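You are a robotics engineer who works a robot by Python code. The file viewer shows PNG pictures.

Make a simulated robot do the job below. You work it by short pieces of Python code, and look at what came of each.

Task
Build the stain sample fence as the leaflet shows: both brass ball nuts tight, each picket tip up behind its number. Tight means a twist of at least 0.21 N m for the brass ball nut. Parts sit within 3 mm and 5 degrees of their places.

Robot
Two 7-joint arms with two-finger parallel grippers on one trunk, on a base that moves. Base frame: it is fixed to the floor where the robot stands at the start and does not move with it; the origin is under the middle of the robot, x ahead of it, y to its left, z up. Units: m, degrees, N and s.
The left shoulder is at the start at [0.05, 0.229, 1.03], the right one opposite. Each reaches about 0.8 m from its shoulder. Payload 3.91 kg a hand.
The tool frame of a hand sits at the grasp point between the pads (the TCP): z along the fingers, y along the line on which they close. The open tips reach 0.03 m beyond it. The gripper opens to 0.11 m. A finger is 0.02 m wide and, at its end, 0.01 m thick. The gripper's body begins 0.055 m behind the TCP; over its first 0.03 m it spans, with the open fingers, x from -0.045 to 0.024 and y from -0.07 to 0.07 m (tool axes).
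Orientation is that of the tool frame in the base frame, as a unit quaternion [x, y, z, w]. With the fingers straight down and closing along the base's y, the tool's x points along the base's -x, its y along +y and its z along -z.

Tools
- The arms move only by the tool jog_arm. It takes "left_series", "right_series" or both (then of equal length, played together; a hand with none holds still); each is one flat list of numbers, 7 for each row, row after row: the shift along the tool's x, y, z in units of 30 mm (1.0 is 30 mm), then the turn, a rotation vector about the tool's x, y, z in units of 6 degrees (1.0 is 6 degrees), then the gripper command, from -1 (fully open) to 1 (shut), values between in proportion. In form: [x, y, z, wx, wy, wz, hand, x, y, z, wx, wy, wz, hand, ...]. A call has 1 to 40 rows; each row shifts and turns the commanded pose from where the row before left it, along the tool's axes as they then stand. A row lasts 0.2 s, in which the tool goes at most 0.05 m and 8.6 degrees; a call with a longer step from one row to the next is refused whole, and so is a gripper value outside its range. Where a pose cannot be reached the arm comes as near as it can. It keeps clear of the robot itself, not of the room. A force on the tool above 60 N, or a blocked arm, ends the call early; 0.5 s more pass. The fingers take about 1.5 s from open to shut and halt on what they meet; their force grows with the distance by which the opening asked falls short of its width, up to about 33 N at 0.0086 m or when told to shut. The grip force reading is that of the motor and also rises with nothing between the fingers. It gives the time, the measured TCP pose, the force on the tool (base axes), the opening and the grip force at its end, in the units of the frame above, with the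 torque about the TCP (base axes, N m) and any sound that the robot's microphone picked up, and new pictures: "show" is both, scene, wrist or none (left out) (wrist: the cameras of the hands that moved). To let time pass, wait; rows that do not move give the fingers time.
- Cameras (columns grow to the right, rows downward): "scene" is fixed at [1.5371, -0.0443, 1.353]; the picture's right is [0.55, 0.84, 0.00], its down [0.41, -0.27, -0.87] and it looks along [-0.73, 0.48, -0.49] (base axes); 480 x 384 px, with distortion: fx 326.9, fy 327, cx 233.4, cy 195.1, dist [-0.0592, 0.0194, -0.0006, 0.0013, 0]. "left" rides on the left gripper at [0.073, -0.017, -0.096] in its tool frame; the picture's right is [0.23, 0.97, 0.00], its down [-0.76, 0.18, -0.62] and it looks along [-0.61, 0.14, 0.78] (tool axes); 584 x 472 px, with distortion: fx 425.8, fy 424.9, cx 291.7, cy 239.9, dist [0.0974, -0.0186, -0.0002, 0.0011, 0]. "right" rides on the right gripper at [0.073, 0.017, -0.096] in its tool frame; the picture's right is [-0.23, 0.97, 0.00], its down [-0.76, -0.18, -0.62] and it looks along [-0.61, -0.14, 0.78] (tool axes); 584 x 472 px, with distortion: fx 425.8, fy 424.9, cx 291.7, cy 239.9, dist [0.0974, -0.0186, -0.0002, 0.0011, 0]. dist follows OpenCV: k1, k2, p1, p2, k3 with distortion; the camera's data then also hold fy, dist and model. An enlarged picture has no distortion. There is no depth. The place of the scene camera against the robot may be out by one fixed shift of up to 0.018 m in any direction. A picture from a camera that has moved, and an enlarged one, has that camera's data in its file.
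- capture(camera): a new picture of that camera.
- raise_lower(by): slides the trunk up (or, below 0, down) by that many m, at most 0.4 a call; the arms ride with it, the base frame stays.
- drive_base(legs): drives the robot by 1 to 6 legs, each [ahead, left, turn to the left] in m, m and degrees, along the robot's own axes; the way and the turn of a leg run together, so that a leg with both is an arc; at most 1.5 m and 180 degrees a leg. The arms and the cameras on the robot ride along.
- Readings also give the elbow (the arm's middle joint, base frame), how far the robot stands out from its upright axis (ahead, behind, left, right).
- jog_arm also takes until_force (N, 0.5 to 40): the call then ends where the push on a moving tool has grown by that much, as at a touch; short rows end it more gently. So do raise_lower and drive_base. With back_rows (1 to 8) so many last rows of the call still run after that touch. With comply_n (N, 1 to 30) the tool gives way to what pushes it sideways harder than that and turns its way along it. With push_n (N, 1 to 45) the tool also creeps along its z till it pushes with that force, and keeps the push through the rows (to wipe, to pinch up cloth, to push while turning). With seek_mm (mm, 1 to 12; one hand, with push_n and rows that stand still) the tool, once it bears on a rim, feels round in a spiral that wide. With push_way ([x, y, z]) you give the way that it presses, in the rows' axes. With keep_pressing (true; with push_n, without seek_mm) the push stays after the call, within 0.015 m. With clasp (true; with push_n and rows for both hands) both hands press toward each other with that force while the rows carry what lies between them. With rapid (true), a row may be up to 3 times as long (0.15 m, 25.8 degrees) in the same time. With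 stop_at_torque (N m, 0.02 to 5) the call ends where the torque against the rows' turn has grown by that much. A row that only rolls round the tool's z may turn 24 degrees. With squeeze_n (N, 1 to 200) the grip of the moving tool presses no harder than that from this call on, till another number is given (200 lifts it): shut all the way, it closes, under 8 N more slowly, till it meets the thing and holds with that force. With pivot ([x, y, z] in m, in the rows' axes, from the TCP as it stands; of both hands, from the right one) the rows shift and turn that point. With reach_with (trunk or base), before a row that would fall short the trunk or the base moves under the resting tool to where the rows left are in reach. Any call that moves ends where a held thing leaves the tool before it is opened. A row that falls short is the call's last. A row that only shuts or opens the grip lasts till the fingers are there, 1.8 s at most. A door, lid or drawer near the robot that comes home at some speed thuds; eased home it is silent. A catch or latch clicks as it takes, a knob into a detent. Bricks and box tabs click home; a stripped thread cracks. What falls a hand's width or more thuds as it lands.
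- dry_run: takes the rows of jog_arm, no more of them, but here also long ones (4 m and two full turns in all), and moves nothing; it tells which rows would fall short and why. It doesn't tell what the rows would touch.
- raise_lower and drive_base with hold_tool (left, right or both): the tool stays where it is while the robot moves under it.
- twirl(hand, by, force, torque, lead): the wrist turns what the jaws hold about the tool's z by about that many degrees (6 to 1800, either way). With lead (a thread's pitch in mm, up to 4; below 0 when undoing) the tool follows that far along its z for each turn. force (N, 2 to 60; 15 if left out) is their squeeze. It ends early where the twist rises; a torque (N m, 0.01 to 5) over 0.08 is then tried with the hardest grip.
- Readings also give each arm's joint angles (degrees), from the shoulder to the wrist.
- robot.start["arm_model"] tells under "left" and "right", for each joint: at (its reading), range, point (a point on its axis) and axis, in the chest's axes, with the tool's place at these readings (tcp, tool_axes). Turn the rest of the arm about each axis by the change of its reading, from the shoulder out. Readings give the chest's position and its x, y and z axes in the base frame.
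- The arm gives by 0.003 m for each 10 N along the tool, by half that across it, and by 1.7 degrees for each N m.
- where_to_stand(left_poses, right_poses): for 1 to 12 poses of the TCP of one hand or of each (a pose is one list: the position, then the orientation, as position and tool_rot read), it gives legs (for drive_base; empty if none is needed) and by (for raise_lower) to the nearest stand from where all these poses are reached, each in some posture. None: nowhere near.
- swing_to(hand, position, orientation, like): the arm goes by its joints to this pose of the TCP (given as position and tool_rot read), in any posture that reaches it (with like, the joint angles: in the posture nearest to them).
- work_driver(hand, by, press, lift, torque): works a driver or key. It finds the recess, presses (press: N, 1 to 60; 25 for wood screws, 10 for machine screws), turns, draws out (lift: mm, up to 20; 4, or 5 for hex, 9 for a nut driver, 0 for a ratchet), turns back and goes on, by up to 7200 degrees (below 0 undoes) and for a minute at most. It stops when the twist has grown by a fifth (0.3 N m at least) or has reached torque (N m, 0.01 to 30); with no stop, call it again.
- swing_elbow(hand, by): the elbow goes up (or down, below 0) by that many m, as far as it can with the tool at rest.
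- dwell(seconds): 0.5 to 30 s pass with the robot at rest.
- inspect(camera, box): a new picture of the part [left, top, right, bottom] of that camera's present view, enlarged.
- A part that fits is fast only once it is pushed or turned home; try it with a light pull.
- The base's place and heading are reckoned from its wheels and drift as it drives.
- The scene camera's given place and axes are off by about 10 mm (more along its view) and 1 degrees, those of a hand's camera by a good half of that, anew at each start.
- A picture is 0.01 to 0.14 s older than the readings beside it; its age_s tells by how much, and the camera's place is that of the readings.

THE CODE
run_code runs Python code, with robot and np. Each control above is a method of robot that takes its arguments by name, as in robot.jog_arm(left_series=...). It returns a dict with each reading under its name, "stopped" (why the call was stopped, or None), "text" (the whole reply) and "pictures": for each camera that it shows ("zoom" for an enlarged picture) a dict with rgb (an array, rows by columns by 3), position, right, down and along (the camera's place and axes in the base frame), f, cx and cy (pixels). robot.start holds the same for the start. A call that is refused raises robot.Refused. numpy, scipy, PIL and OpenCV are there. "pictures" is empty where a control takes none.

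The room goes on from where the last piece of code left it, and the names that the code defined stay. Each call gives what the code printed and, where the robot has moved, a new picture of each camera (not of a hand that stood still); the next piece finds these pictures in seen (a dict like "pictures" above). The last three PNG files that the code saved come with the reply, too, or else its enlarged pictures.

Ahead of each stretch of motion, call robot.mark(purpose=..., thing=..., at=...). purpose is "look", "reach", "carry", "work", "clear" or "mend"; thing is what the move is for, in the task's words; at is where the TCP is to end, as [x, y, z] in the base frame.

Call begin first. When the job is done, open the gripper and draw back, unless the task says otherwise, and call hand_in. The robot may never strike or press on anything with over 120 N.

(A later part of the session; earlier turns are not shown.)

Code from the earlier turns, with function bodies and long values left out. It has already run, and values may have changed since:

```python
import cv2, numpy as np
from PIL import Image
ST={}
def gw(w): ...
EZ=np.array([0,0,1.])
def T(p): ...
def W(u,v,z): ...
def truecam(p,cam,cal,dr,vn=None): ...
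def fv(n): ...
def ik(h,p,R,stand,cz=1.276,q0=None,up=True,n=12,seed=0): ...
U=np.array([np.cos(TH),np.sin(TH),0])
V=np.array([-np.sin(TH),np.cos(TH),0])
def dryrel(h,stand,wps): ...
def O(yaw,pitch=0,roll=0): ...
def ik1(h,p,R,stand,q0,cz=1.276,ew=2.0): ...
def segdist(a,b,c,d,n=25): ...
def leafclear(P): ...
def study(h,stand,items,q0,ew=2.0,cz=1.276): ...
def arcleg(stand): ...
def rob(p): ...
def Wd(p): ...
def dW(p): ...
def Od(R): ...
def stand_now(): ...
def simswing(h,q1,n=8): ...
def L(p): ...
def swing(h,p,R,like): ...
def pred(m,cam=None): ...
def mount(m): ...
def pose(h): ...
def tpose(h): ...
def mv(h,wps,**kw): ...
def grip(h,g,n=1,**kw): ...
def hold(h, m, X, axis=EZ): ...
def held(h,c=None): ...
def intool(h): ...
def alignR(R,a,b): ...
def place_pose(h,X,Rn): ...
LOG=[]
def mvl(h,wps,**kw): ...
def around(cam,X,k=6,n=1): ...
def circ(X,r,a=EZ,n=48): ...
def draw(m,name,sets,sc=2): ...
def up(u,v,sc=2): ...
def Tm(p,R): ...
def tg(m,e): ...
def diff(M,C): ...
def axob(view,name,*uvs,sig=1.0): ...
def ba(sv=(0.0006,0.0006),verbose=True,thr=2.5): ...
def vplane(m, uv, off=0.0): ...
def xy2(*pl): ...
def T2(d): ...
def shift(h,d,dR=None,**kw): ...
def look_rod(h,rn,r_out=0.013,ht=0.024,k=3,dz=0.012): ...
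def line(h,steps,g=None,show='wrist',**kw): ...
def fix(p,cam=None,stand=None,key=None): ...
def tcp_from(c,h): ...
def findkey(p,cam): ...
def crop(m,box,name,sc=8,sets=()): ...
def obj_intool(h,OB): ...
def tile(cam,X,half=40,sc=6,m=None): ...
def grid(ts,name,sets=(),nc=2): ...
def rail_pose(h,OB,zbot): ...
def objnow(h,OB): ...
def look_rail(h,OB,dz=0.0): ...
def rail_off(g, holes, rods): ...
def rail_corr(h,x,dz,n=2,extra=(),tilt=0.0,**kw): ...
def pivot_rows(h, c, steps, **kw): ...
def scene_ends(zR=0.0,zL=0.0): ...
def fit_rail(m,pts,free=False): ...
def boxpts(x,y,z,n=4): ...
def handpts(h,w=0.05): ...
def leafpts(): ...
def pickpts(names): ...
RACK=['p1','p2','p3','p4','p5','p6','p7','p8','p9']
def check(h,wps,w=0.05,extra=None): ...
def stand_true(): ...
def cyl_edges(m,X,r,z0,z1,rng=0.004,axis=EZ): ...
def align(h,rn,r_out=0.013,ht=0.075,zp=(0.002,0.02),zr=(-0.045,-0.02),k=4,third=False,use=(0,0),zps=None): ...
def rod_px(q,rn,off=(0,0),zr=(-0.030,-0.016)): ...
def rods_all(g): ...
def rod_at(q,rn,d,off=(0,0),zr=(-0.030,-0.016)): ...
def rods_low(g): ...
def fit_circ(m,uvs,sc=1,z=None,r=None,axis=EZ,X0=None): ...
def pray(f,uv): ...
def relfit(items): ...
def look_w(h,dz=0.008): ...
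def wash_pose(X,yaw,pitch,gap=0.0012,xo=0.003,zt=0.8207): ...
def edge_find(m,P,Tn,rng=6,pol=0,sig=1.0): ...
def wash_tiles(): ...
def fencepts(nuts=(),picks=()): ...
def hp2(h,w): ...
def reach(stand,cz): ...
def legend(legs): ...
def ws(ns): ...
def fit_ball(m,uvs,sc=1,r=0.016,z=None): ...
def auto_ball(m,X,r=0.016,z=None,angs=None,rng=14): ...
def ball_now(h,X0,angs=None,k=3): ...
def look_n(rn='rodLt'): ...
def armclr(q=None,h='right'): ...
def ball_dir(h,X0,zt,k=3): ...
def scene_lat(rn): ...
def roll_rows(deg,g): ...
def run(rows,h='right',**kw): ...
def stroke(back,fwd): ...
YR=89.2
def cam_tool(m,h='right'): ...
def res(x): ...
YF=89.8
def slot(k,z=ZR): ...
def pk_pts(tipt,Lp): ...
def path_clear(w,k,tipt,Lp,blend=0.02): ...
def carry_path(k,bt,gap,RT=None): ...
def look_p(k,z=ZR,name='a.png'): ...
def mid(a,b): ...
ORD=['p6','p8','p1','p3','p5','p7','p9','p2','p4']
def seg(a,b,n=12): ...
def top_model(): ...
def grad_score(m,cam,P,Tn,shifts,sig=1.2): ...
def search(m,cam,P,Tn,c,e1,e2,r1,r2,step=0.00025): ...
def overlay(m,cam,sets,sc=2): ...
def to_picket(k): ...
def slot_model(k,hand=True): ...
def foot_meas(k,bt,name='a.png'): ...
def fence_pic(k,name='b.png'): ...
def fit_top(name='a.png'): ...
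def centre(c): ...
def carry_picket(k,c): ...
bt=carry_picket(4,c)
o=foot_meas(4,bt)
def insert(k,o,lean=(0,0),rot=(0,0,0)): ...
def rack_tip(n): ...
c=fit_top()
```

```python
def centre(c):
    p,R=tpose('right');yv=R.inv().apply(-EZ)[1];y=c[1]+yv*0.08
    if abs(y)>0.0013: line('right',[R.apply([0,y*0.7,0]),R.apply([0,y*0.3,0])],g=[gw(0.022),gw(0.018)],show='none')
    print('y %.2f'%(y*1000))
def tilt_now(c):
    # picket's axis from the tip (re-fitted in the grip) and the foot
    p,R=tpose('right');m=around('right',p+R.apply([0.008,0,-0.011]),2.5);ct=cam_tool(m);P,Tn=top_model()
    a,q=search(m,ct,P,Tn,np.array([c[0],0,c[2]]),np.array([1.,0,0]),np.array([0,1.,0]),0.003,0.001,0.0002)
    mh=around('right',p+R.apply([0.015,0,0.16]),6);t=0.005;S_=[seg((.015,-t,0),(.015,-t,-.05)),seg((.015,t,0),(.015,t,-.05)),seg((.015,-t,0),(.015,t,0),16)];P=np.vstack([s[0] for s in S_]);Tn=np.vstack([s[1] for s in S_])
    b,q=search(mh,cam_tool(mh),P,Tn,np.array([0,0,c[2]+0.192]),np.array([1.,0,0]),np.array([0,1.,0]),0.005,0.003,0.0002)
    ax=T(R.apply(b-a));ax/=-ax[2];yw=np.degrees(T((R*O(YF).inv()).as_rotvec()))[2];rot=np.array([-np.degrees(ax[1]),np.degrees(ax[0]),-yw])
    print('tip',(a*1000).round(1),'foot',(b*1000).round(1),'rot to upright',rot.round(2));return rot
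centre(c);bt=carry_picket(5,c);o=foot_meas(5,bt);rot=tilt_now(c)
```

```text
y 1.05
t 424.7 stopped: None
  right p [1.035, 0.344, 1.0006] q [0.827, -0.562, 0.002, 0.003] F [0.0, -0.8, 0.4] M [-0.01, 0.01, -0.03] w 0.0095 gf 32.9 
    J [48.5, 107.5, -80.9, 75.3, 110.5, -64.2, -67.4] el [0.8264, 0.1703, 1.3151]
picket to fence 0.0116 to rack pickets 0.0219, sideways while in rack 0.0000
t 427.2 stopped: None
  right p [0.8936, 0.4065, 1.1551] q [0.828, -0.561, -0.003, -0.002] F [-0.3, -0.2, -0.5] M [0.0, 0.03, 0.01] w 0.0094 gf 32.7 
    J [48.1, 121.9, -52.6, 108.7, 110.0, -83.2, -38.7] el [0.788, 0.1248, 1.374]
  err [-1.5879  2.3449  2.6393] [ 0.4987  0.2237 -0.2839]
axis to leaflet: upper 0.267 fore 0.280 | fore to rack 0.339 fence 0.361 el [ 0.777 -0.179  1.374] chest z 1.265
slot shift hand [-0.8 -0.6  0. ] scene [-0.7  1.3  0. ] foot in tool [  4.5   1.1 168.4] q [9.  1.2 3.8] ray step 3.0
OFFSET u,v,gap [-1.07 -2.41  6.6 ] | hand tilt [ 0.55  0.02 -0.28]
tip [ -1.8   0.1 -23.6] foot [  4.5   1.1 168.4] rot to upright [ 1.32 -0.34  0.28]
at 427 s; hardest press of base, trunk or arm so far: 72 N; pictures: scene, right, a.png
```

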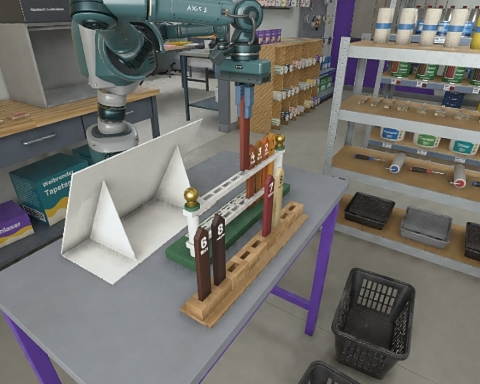

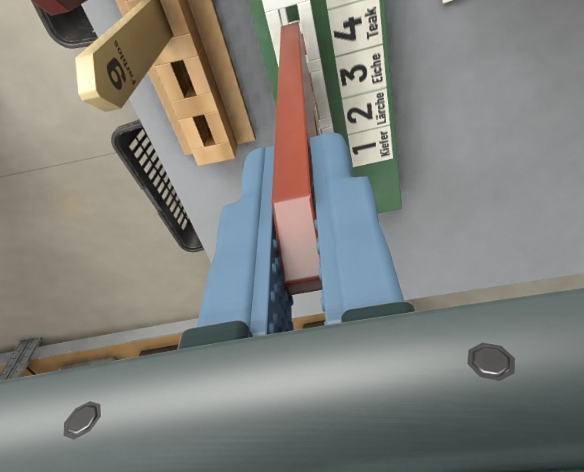

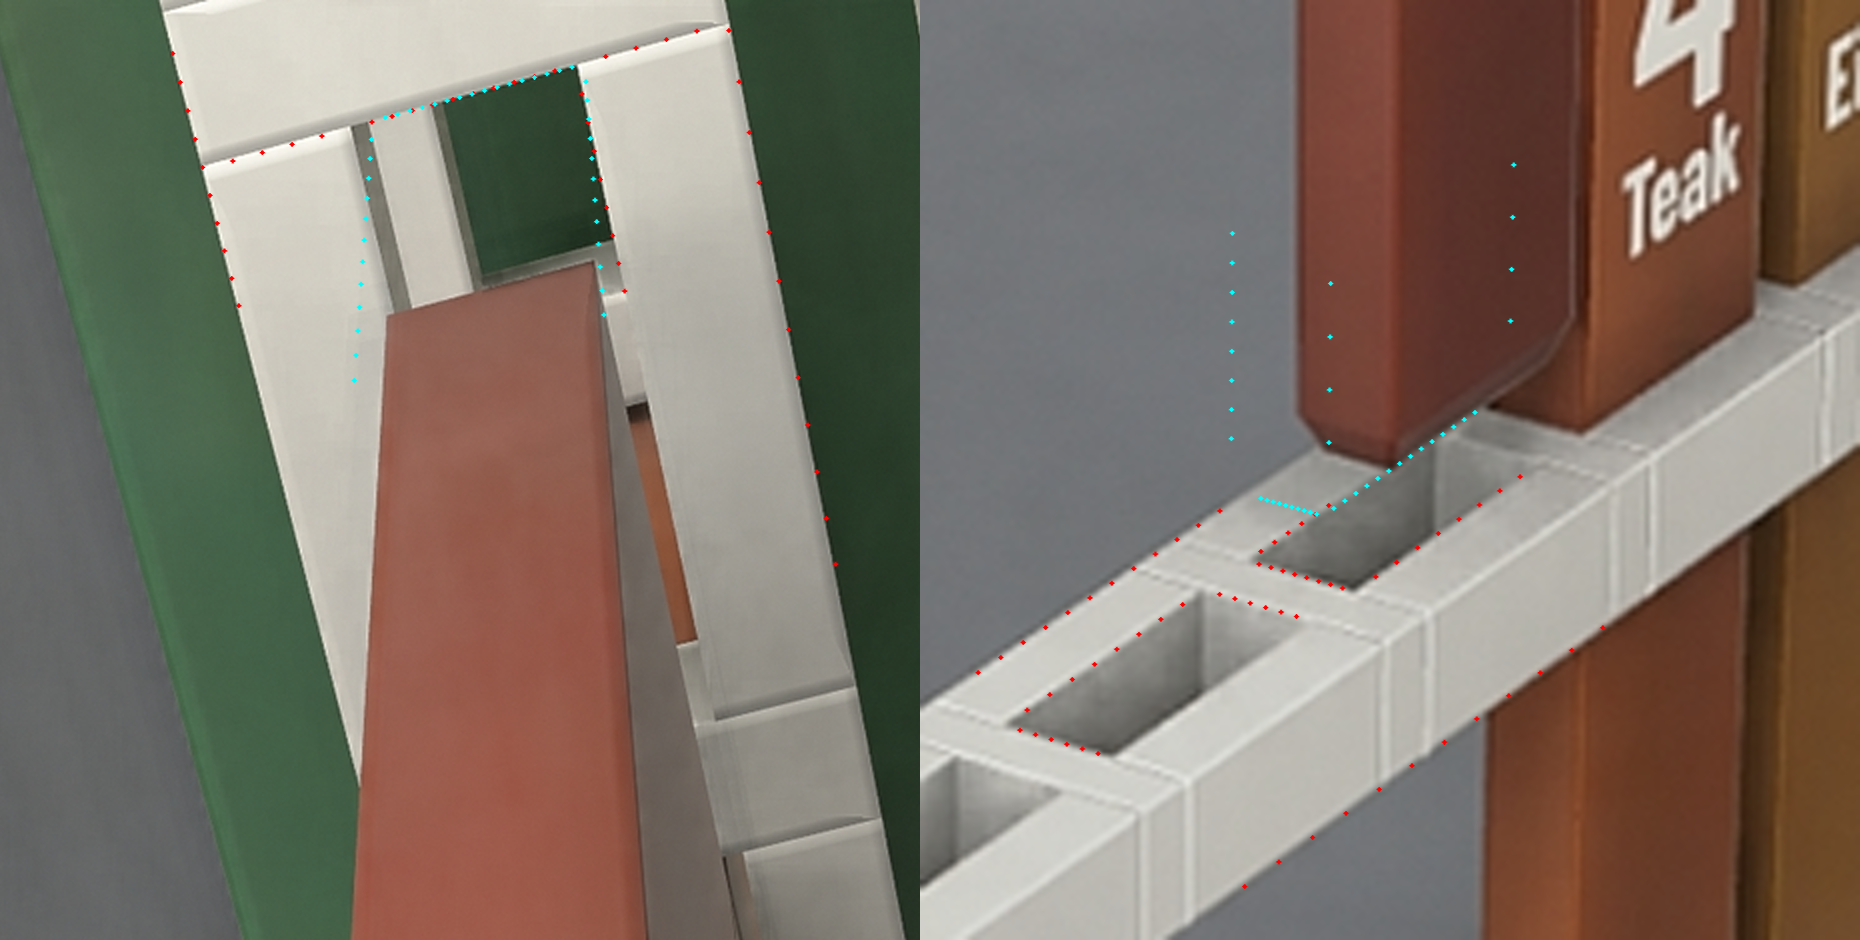

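```python
def foot_model():
    t=0.005;S_=[seg((.015,-t,0),(.015,-t,-.05),16),seg((.015,t,0),(.015,t,-.05),16),seg((.015,-t,0),(.015,t,0),16)];return np.vstack([s[0] for s in S_]),np.vstack([s[1] for s in S_])
def foot_meas(k,bt,name='a.png'):
    p,R=tpose('right');S=slot(k);mh=around('right',S-V*0.012,6);ms=around('scene',S+EZ*0.004,6);fh,fs=fix(mh),fix(ms)
    Ps,Ts=slot_model(k);ds,q1=search(mh,fh,Ps,Ts,np.zeros(3),U,V,0.004,0.004,0.0002)
    Ps2,Ts2=slot_model(k,False);ds2,q2=search(ms,fs,Ps2,Ts2,np.zeros(3),U,V,0.002,0.003,0.0002)
    t=0.005;P,Tn=foot_model()
    ct=cam_tool(mh);c,q3=search(mh,ct,P,Tn,np.array([bt[0],-0.0002,bt[2]-0.003]),np.array([1.,0,0]),np.array([0,1.,0]),0.0045,0.0004,0.0002)
    X=p+R.apply(c)-ds;d=p+R.apply(c+[0.015,0,0])-fh['position'];d/=-d[2]
    F=lambda u,v,z: U*u+V*v+EZ*z
    S_=[seg(F(-t,-.015,0),F(-t,-.015,.025),8),seg(F(t,.015,0),F(t,.015,.025),4),seg(F(t,-.015,0),F(t,-.015,.025),4),seg(F(-.0035,-.0135,-.003),F(.0035,-.0135,-.003),10),seg(F(.0035,-.0135,-.003),F(.0035,.0135,-.003),14)]
    P2=np.vstack([s[0] for s in S_]);T2_=np.vstack([s[1] for s in S_]);ts=np.arange(-0.005,0.00501,0.0002)
    sc=grad_score(ms,fs,P2,T2_,X+ds2+ts[:,None]*d,0.8);tb=ts[sc.argmax()];X2=X+tb*d
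    print('slot shift hand',(T(ds)*1000).round(1),'scene',(T(ds2)*1000).round(1),'foot in tool',(c*1000).round(1),'q',np.round([q1,q2,q3],1),'ray step %.1f'%(tb*1000))
    o=T(X2)-T(S);o[2]-=0.003;print('OFFSET u,v,gap',(o*1000).round(2),'| hand tilt',np.degrees(T((R*O(YF).inv()).as_rotvec())).round(2))
    a=overlay(mh,fh,[(Ps+ds,(255,0,0)),(p+R.apply(P+c),(0,255,255))],2)[:940,124:1044];qs=tile('scene',S+EZ*0.004,94,5,ms);b=overlay(qs,fix(qs),[(Ps2+ds2,(255,0,0)),(P2+X2+ds2,(0,255,255))],1)
    Image.fromarray(np.hstack([a,b])).save(name)
    m=around('right',p+R.apply([0.008,0,-0.011]),2.5);P,Tn=top_model()
    a,q=search(m,cam_tool(m),P,Tn,np.array([bt[0],0,bt[2]-0.195]),np.array([1.,0,0]),np.array([0,1.,0]),0.003,0.0006,0.0002)
    ax=T(R.apply(c-a));ax/=-ax[2];yw=np.degrees(T((R*O(YF).inv()).as_rotvec()))[2];rot=np.array([-np.degrees(ax[1]),np.degrees(ax[0]),-yw])
    print('tip',(a*1000).round(1),'rot to upright',rot.round(2));return o,rot
o,rot=foot_meas(5,bt)
```

```text
slot shift hand [-0.8 -0.6  0. ] scene [-0.7  1.3  0. ] foot in tool [ -3.7  -0.3 168.4] q [9.  1.2 3.2] ray step 1.6
OFFSET u,v,gap [0.34 5.46 8.08] | hand tilt [ 0.55  0.02 -0.28]
tip [ -1.8   0.1 -23.6] rot to upright [-1.1   0.11  0.28]
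at 427 s; hardest press of base, trunk or arm so far: 72 N; pictures: a.png
```

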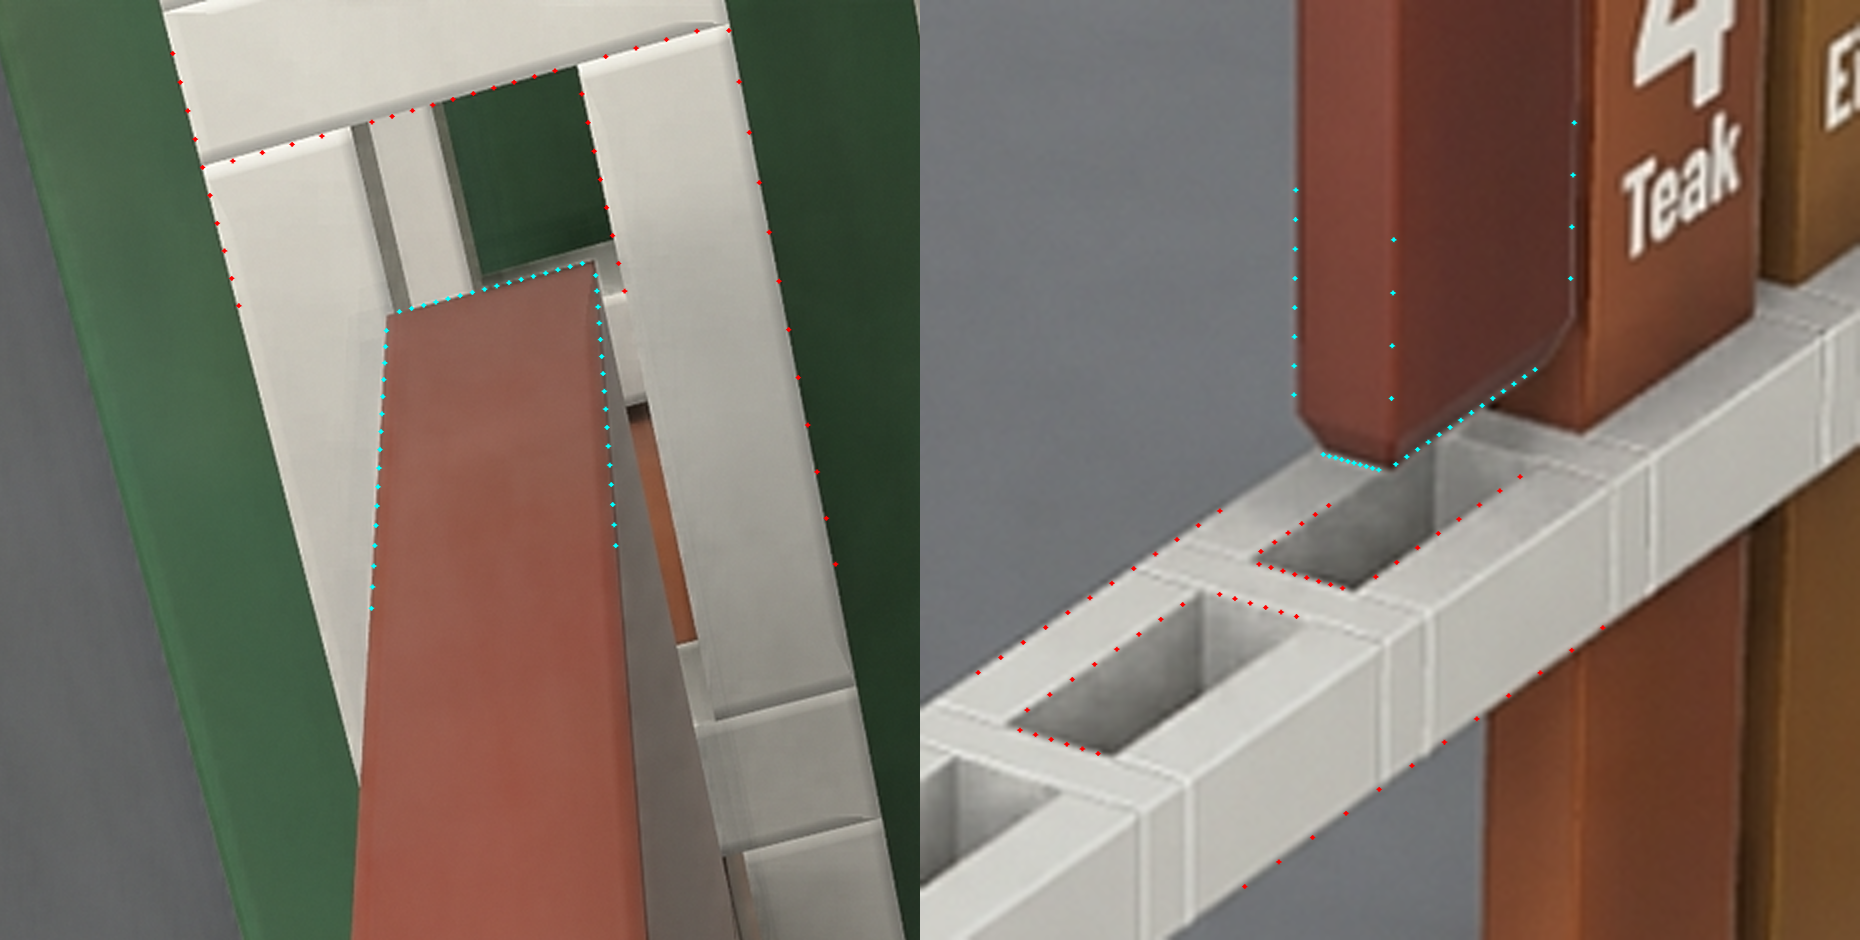

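```python
def pre_corr(o,rot,dz):
    p,R=tpose('right');ft=p+R.apply(bt);w=rot[0]*U+rot[1]*V+rot[2]*EZ;d=-o[0]*U-o[1]*V+dz*EZ
    return pivot_rows('right',ft,[(d*0.65,w*0.65),(d*0.35,w*0.35)])
bt=np.array([-0.0037,-0.0003,0.1714])
r=pre_corr(o,rot*[0.9,1,1],-0.003);o,rot=foot_meas(5,bt)
```

```text
t 427.9 stopped: None
  right p [0.8943, 0.4054, 1.1527] q [0.828, -0.56, 0.005, 0.002] F [-0.2, -0.1, -0.4] M [-0.02, 0.02, 0.02] w 0.0094 gf 32.9 
    J [47.5, 121.8, -52.9, 109.0, 109.1, -83.1, -38.8] el [0.7867, 0.1244, 1.3733]
  moved [ 0.8 -2.6 -4.7] turned [-1.1  -0.08  0.23]
slot shift hand [ 0.1 -1.   0. ] scene [-0.7  1.3  0. ] foot in tool [ -3.6  -0.3 168.4] q [6.2 1.2 2.9] ray step 0.6
OFFSET u,v,gap [ 0.34 -0.23  4.4 ] | hand tilt [-0.55 -0.06 -0.06]
tip [ -1.8   0.1 -23.6] rot to upright [-0.    0.18  0.06]
at 428 s; hardest press of base, trunk or arm so far: 72 N; pictures: scene, right, a.png
```

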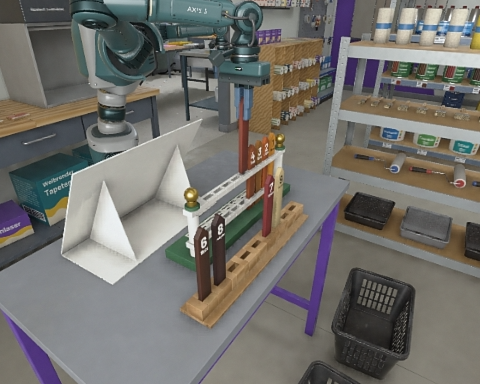

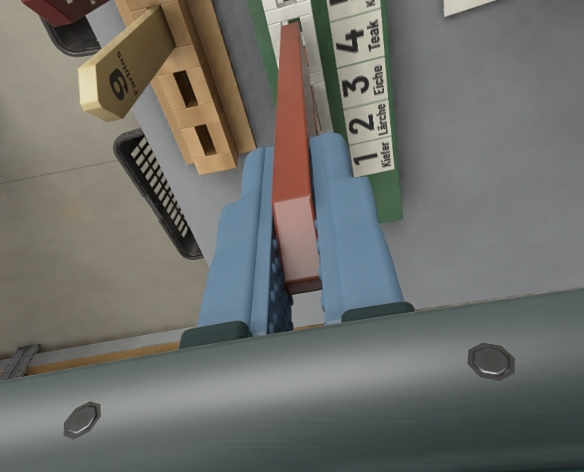

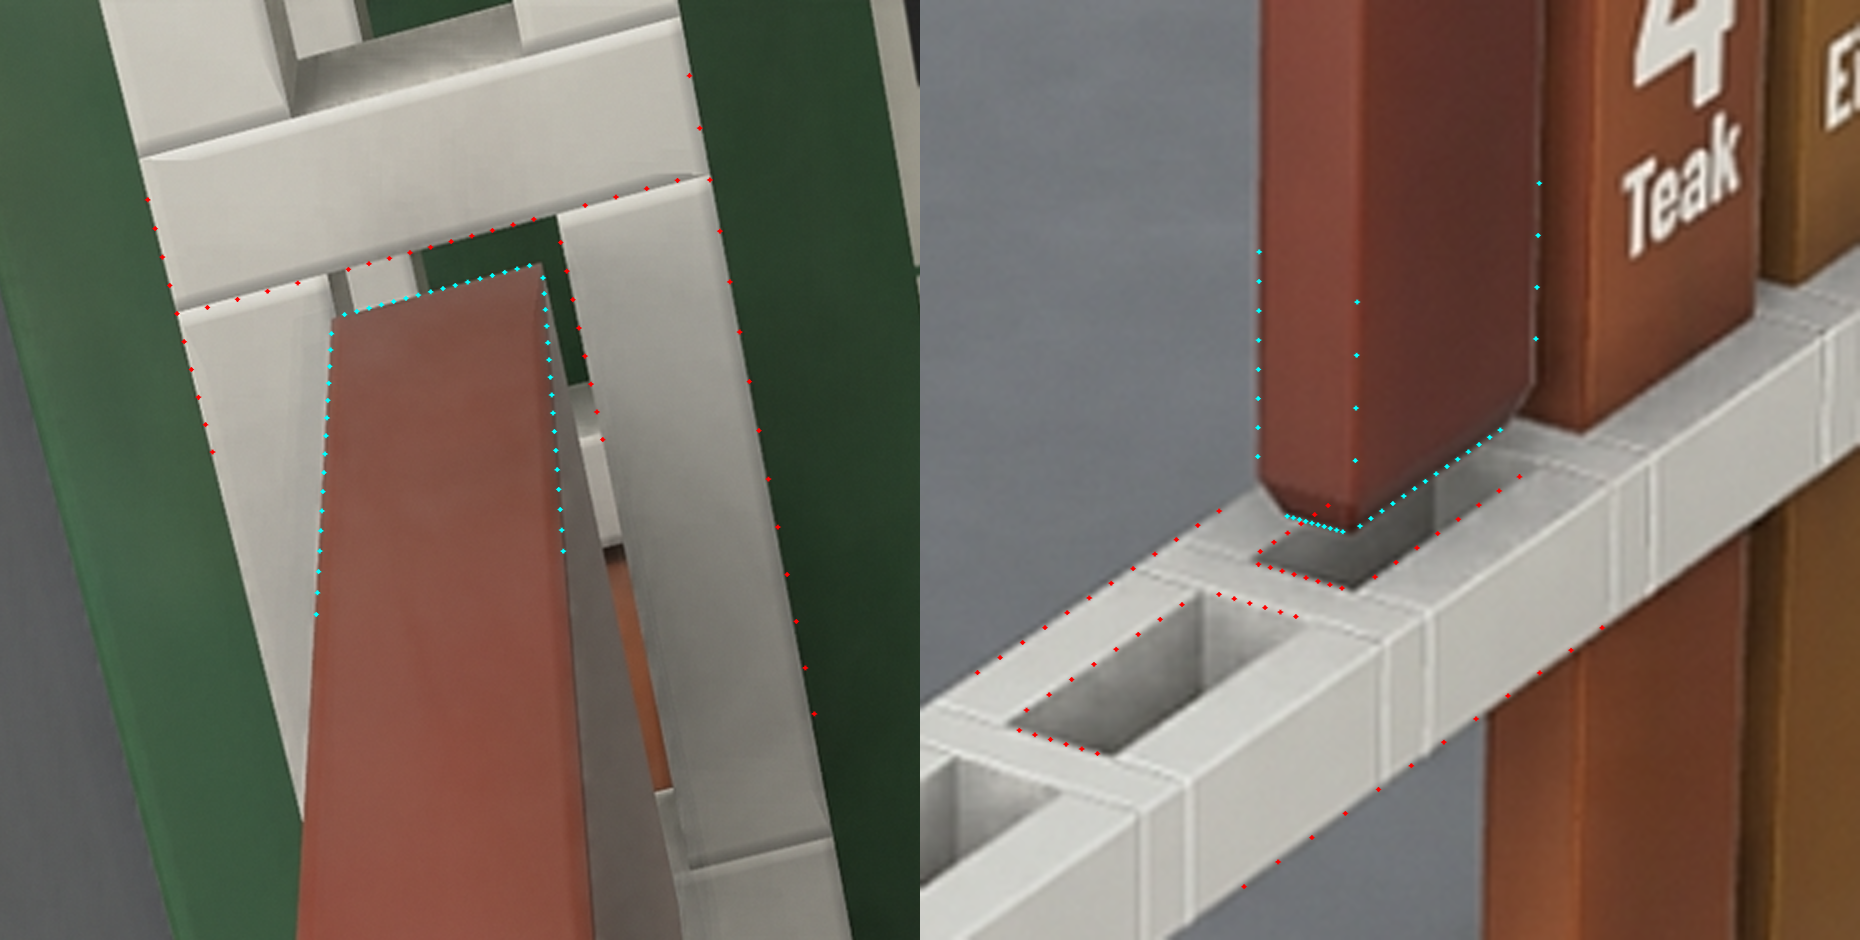

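```python
ft=insert(5,o,(0,0.0004),rot*0.7);fence_pic(5)
```

```text
t 434.5 stopped: stopped in row 29 (right hand): the force on the tool changed by as much as was asked; the commanded pose now lies on the row's line, as far along as the tool got
  right p [0.8936, 0.4055, 1.0208] q [0.829, -0.559, 0.004, 0.005] F [0.5, 0.4, 0.1] M [0.03, -0.12, -0.03] w 0.0094 gf 32.9 
    J [43.4, 114.4, -70.5, 109.7, 99.4, -62.6, -35.5] el [0.8141, 0.1535, 1.3475]
  moved [  -0.3   -0.3 -131.1] turned [-0.07  0.17  0.14]
F [0.6 0.2 0.1] M [-0.02 -0.12 -0.03] foot [0.9802 0.0424 0.8501] []
at 434 s; hardest press of base, trunk or arm so far: 72 N; pictures: scene, right, b.png
```

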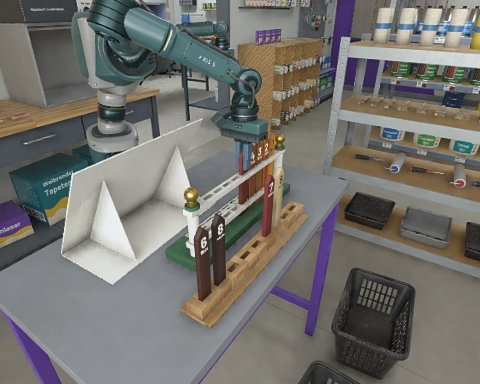

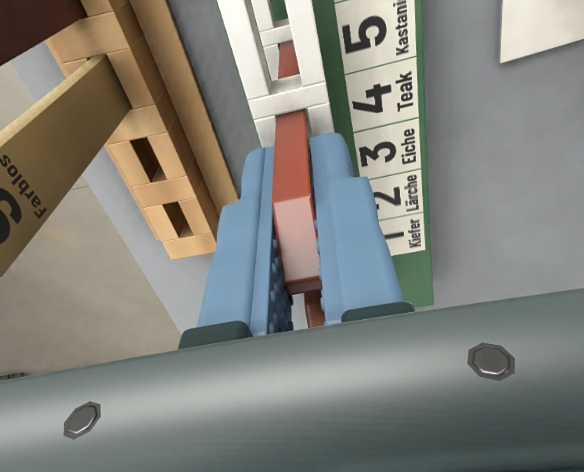

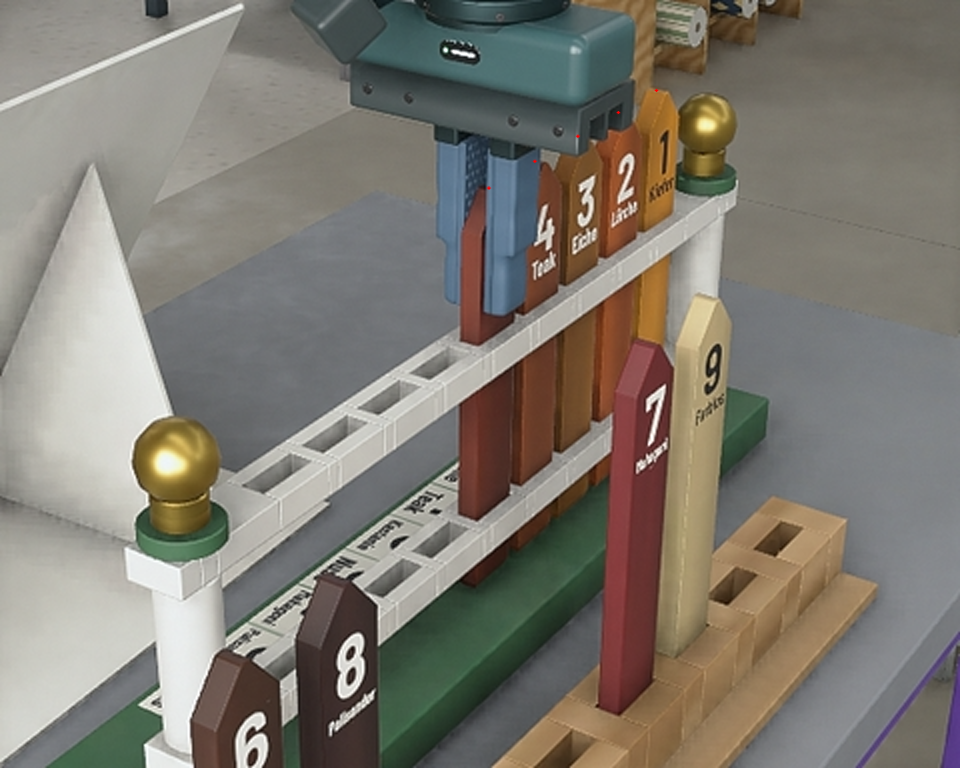

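```python
p,R=tpose('right');G=rack_tip('p6')-EZ*0.024
w=[(p+EZ*0.078,R),(G+EZ*0.095,O(YR)),(G,O(YR)),(G+EZ*0.06,O(YR)),(W(1.048,-0.267,1.1),O(YR)),(W(1.032,0,1.16),O(YF))]
rr=mv('right',w,dry=True);q=check('right',w[:3],0.03);armclr(q)
if 'every row is in reach' in rr['text']:
    r=to_picket(6);c=fit_top()
```

```text
22 rows; every row is in reach
{'hand_leaf': 0.092, 'arm_leaf': 0.13, 'hand_rack': 0.009, 'table': 0.15, 'err': 0.003, 'reach': 0.584} q [  72.  108. -112.   42.  124.  -70. -105.] el [ 0.814 -0.173  1.282]
axis to leaflet: upper 0.196 fore 0.182 | fore to rack 0.166 fence 0.205 el [ 0.814 -0.173  1.282] chest z 1.265
t 435.1 stopped: None
  right p [0.8929, 0.4054, 1.0211] q [0.829, -0.559, 0.004, 0.005] F [0.3, 0.6, -0.3] M [-0.05, 0.01, 0.02] w 0.0219 gf 0.1 
    J [43.4, 114.4, -70.4, 109.8, 99.4, -62.6, -35.4] el [0.8141, 0.1535, 1.3475]
clear: fence 0.0099 rack 0.0118
t 438.6 stopped: None
  right p [1.1072, 0.1602, 1.0012] q [0.827, -0.563, 0.001, -0.002] F [0.7, 0.4, -0.1] M [-0.01, 0.04, -0.01] w 0.0283 gf 0.0 
    J [73.3, 108.7, -111.3, 41.8, 122.8, -70.4, -105.1] el [0.8215, 0.1426, 1.2817]
  err [0.3679 0.0087 0.4908] [ 0.2568 -0.2199  0.0981]
axis to leaflet: upper 0.195 fore 0.182 | fore to rack 0.168 fence 0.207 el [ 0.813 -0.174  1.281] chest z 1.265
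tip in tool [ -0.45   0.57 -22.81] quality 2.74 world [ 1.0838 -0.2665  1.0233]
at 439 s; hardest press of base, trunk or arm so far: 72 N; pictures: scene, right, a.png
```

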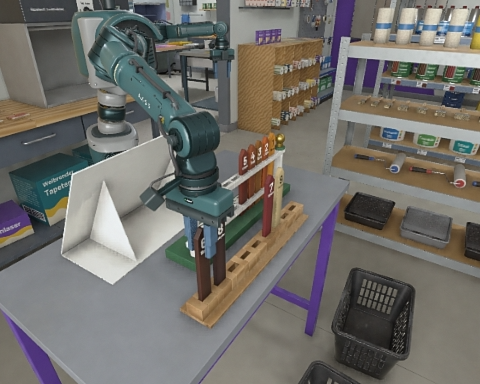

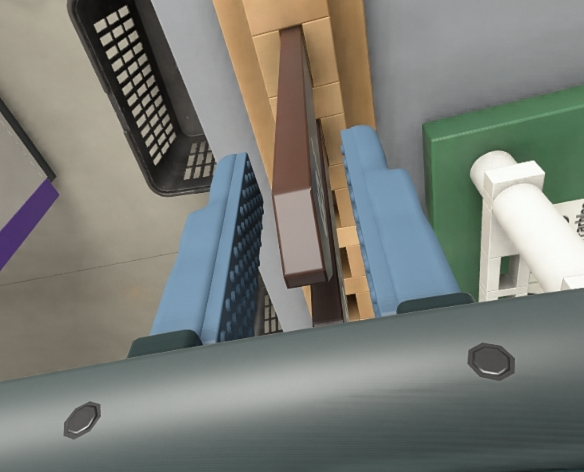

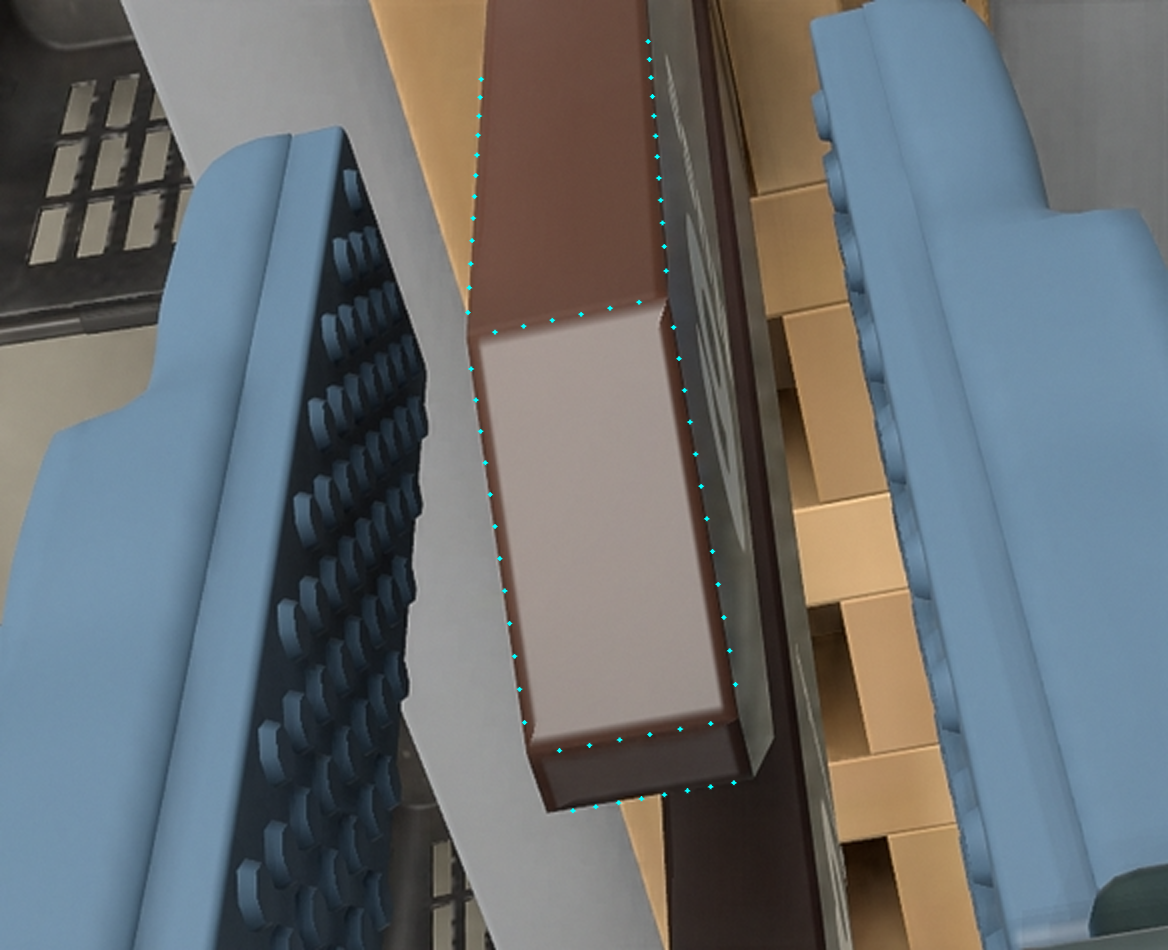

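```python
import inspect as _i
for l in LOG[-8:]:
    h,p0,R0,pt,Rt,p1,R1=l
    print(T(pt).round(4),(T(p1-pt)*1000).round(1),np.degrees(T((R1*Rt.inv()).as_rotvec())).round(2))
```

```text
[0.9805 0.1578 1.1517] [-2.  -0.8  2. ] [ 0.15 -0.03  0.19]
[ 1.0859 -0.1168  1.0003] [-1.6  0.7 -0.2] [-0.1   0.42 -0.15]
[0.9804 0.12   1.154 ] [-1.6 -0.1 -0.9] [ 0.08 -0.37  0.15]
[1.0895 0.1332 1.0003] [-0.1 -3.1 -0.5] [-0.07  0.11  0.33]
[0.9804 0.0778 1.1547] [3.  2.2 1.1] [-0.27  0.34 -0.42]
[ 1.0873 -0.0668  1.    ] [ 1.5 -1.  -1.3] [0.04 0.34 0.25]
[0.9803 0.0406 1.1546] [-0.6  2.8  2.6] [ 0.55  0.02 -0.28]
[ 1.0841 -0.2668  1.    ] [ 0.3 -0.1  0.5] [ 0.16 -0.3   0.1 ]
at 439 s; hardest press of base, trunk or arm so far: 72 N; pictures: none, as the robot has not moved
```

```python
def carry_picket(k,c):
    grip('right',1,squeeze_n=200,show='none')
    tipt=np.array([c[0],0,c[2]]);bt=tipt+[-0.0003,-0.0002,0.195]
    wr,pT=carry_path(k,bt+[-0.0028,0,0],0.007);path_clear(wr,k,tipt,0.195);RACK.remove('p%d'%k)
    robot.mark(purpose='carry',thing='picket %d'%k,at=L(Wd(pT-EZ*0.134)))
    r=mvl('right',wr,vmax=0.036,blend=0.02,show='none');armclr();return bt
centre(c); bt=carry_picket(6,c); o,rot=foot_meas(6,bt)
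```

```text
y 0.99
t 439.4 stopped: None
  right p [1.1073, 0.1603, 1.0013] q [0.827, -0.562, 0.002, 0.003] F [0.2, 0.7, 1.4] M [0.0, 0.01, -0.04] w 0.0092 gf 32.5 
    J [73.1, 108.3, -111.3, 41.4, 122.7, -70.8, -105.0] el [0.8196, 0.1451, 1.2794]
picket to fence 0.0127 to rack pickets 0.0231, sideways while in rack 0.0000
t 442.6 stopped: None
  right p [0.9081, 0.3709, 1.1548] q [0.829, -0.559, -0.003, -0.002] F [-0.1, -0.4, -0.5] M [-0.02, 0.05, -0.02] w 0.0091 gf 32.9 
    J [45.6, 129.1, -57.1, 108.1, 114.3, -78.0, -47.5] el [0.7644, 0.1108, 1.3959]
  err [0.4468 1.001  1.2443] [0.4617 0.1942 0.0093]
axis to leaflet: upper 0.276 fore 0.289 | fore to rack 0.338 fence 0.357 el [ 0.75  -0.184  1.399] chest z 1.263
slot shift hand [ 0.4 -1.2  0. ] scene [-0.9  1.2  0. ] foot in tool [ -1.2  -0.1 169.2] q [6.8 1.3 2.7] ray step 1.2
OFFSET u,v,gap [0.35 1.4  7.06] | hand tilt [0.5  0.01 0.01]
tip [  0.2   0.2 -22.8] rot to upright [-0.92  0.09 -0.01]
at 443 s; hardest press of base, trunk or arm so far: 72 N; pictures: scene, right, a.png
```

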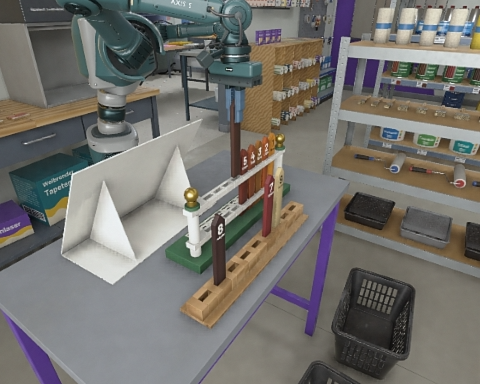

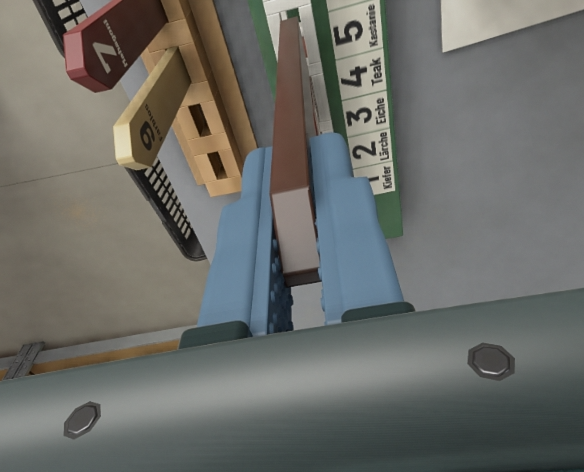

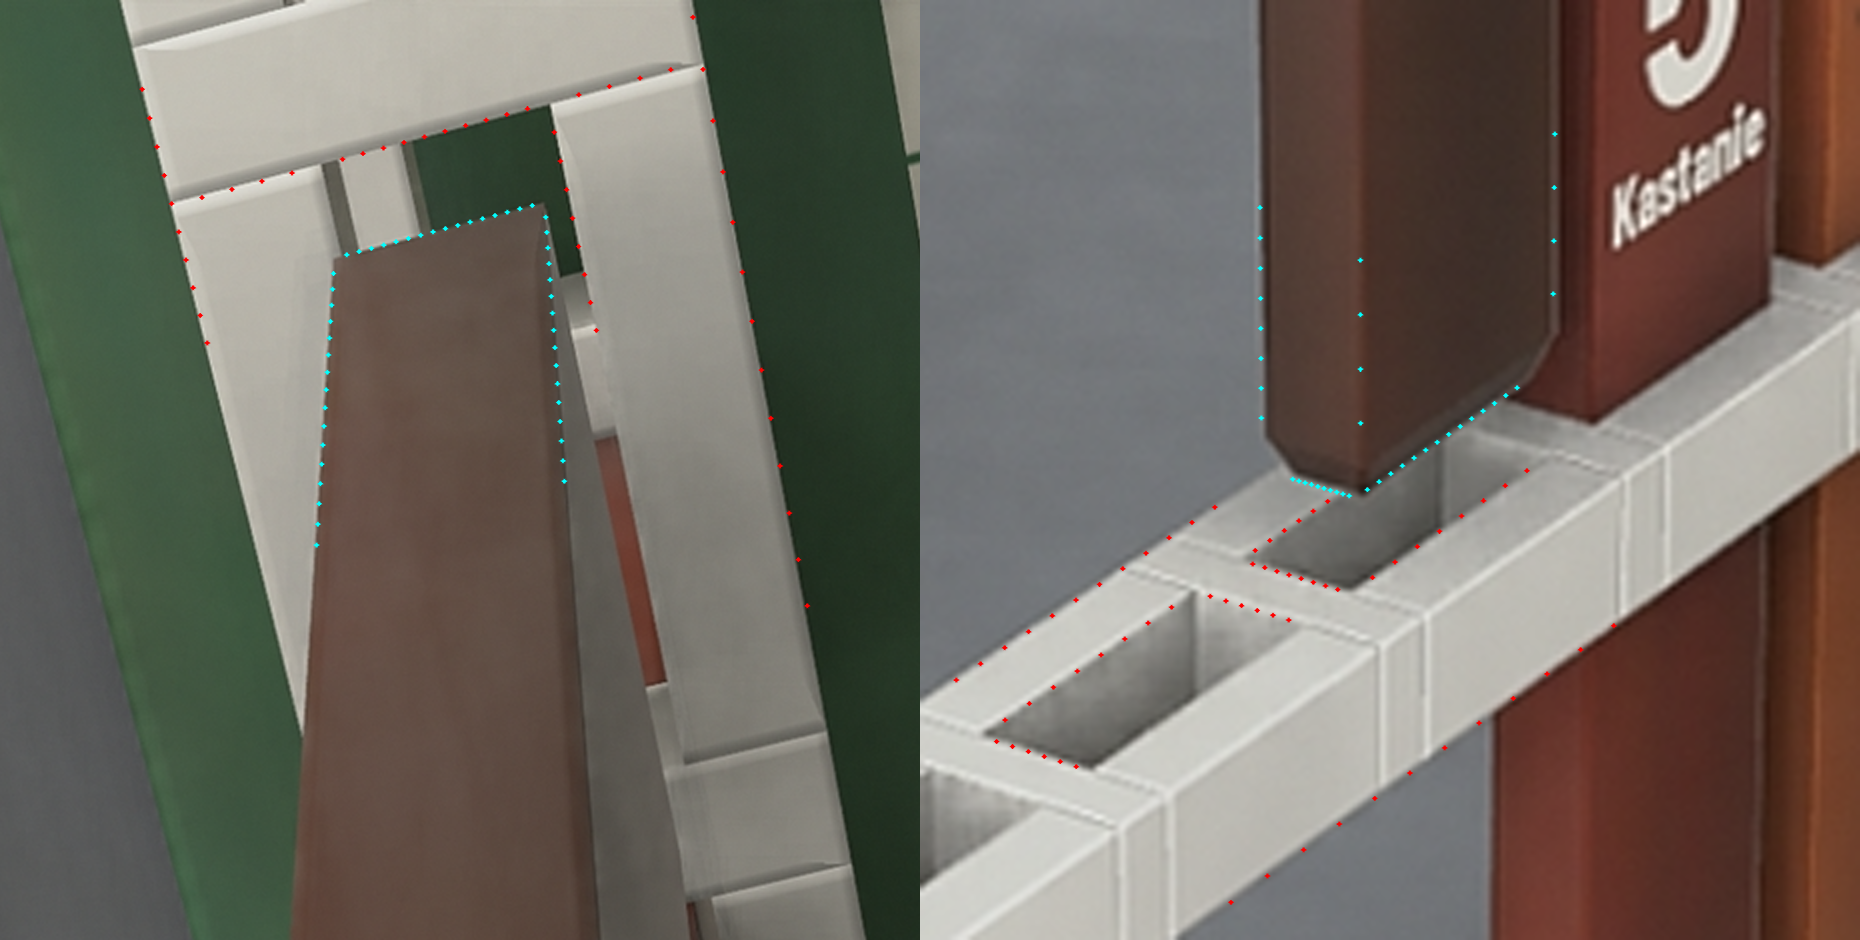

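```python
ft=insert(6,o,(0,0.0004),rot*0.8); fence_pic(6)
```

```text
t 449.1 stopped: stopped in row 29 (right hand): the force on the tool changed by as much as was asked; the commanded pose now lies on the row's line, as far along as the tool got
  right p [0.9061, 0.371, 1.0203] q [0.829, -0.56, 0.003, 0.001] F [0.8, 0.3, 0.6] M [0.11, -0.09, -0.01] w 0.0091 gf 32.7 
    J [42.7, 119.7, -74.6, 109.5, 103.0, -58.0, -42.4] el [0.7973, 0.139, 1.3682]
  moved [  -1.6    0.4 -135.5] turned [-0.76 -0.2   0.04]
F [ 0.9 -0.   0.6] M [ 0.07 -0.13 -0.01] foot [0.9801 0.0037 0.8489] []
at 449 s; hardest press of base, trunk or arm so far: 72 N; pictures: scene, right, b.png
```

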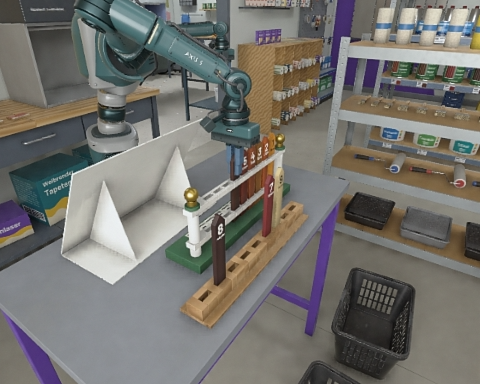

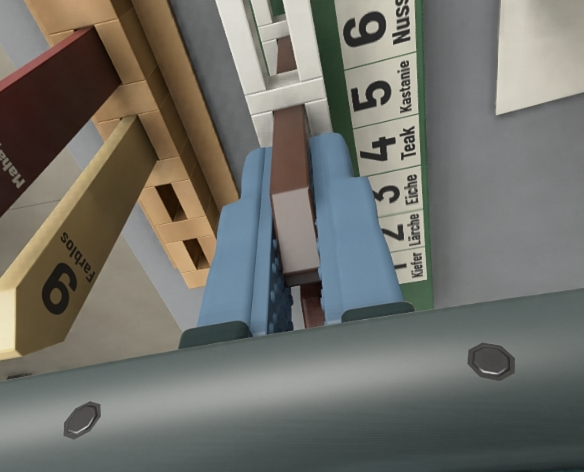

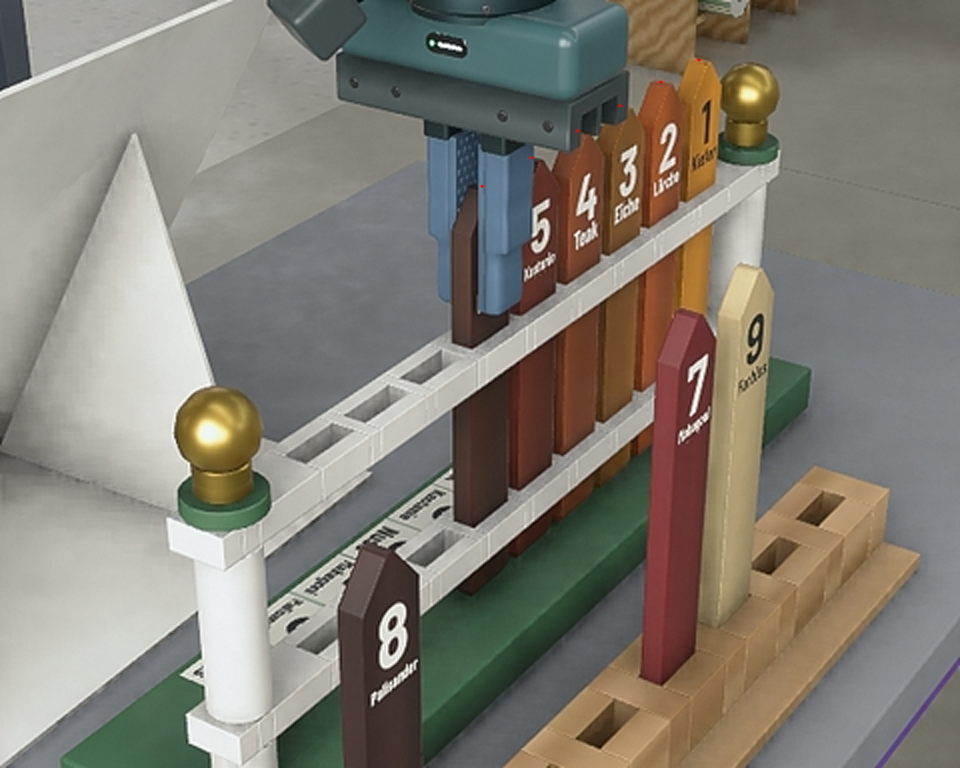

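```python
r=to_picket(7); c=fit_top(); fence_pic(6)
```

```text
t 449.8 stopped: None
  right p [0.9061, 0.3699, 1.0213] q [0.829, -0.56, 0.003, 0.001] F [-0.2, 0.6, 0.0] M [0.0, 0.01, 0.0] w 0.0222 gf 0.0 
    J [42.7, 119.8, -74.7, 109.7, 103.1, -57.9, -42.4] el [0.7989, 0.1379, 1.3665]
clear: fence 0.0094 rack 0.0120
t 452.1 stopped: None
  right p [1.0167, 0.3915, 1.0004] q [0.826, -0.563, -0.002, -0.001] F [-0.8, 0.7, -0.8] M [0.02, -0.01, -0.04] w 0.0286 gf 0.1 
    J [39.6, 104.7, -70.0, 78.3, 108.9, -64.4, -59.9] el [0.8265, 0.1865, 1.3147]
  err [ 0.8647 -1.1943  0.6706] [0.1788 0.2125 0.0896]
axis to leaflet: upper 0.219 fore 0.213 | fore to rack 0.165 fence 0.231 el [ 0.842 -0.136  1.314] chest z 1.263
tip in tool [ -0.93   0.45 -23.63] quality 2.93 world [ 1.088  -0.0174  1.0243]
at 452 s; hardest press of base, trunk or arm so far: 72 N; pictures: scene, right, a.png, b.png
```

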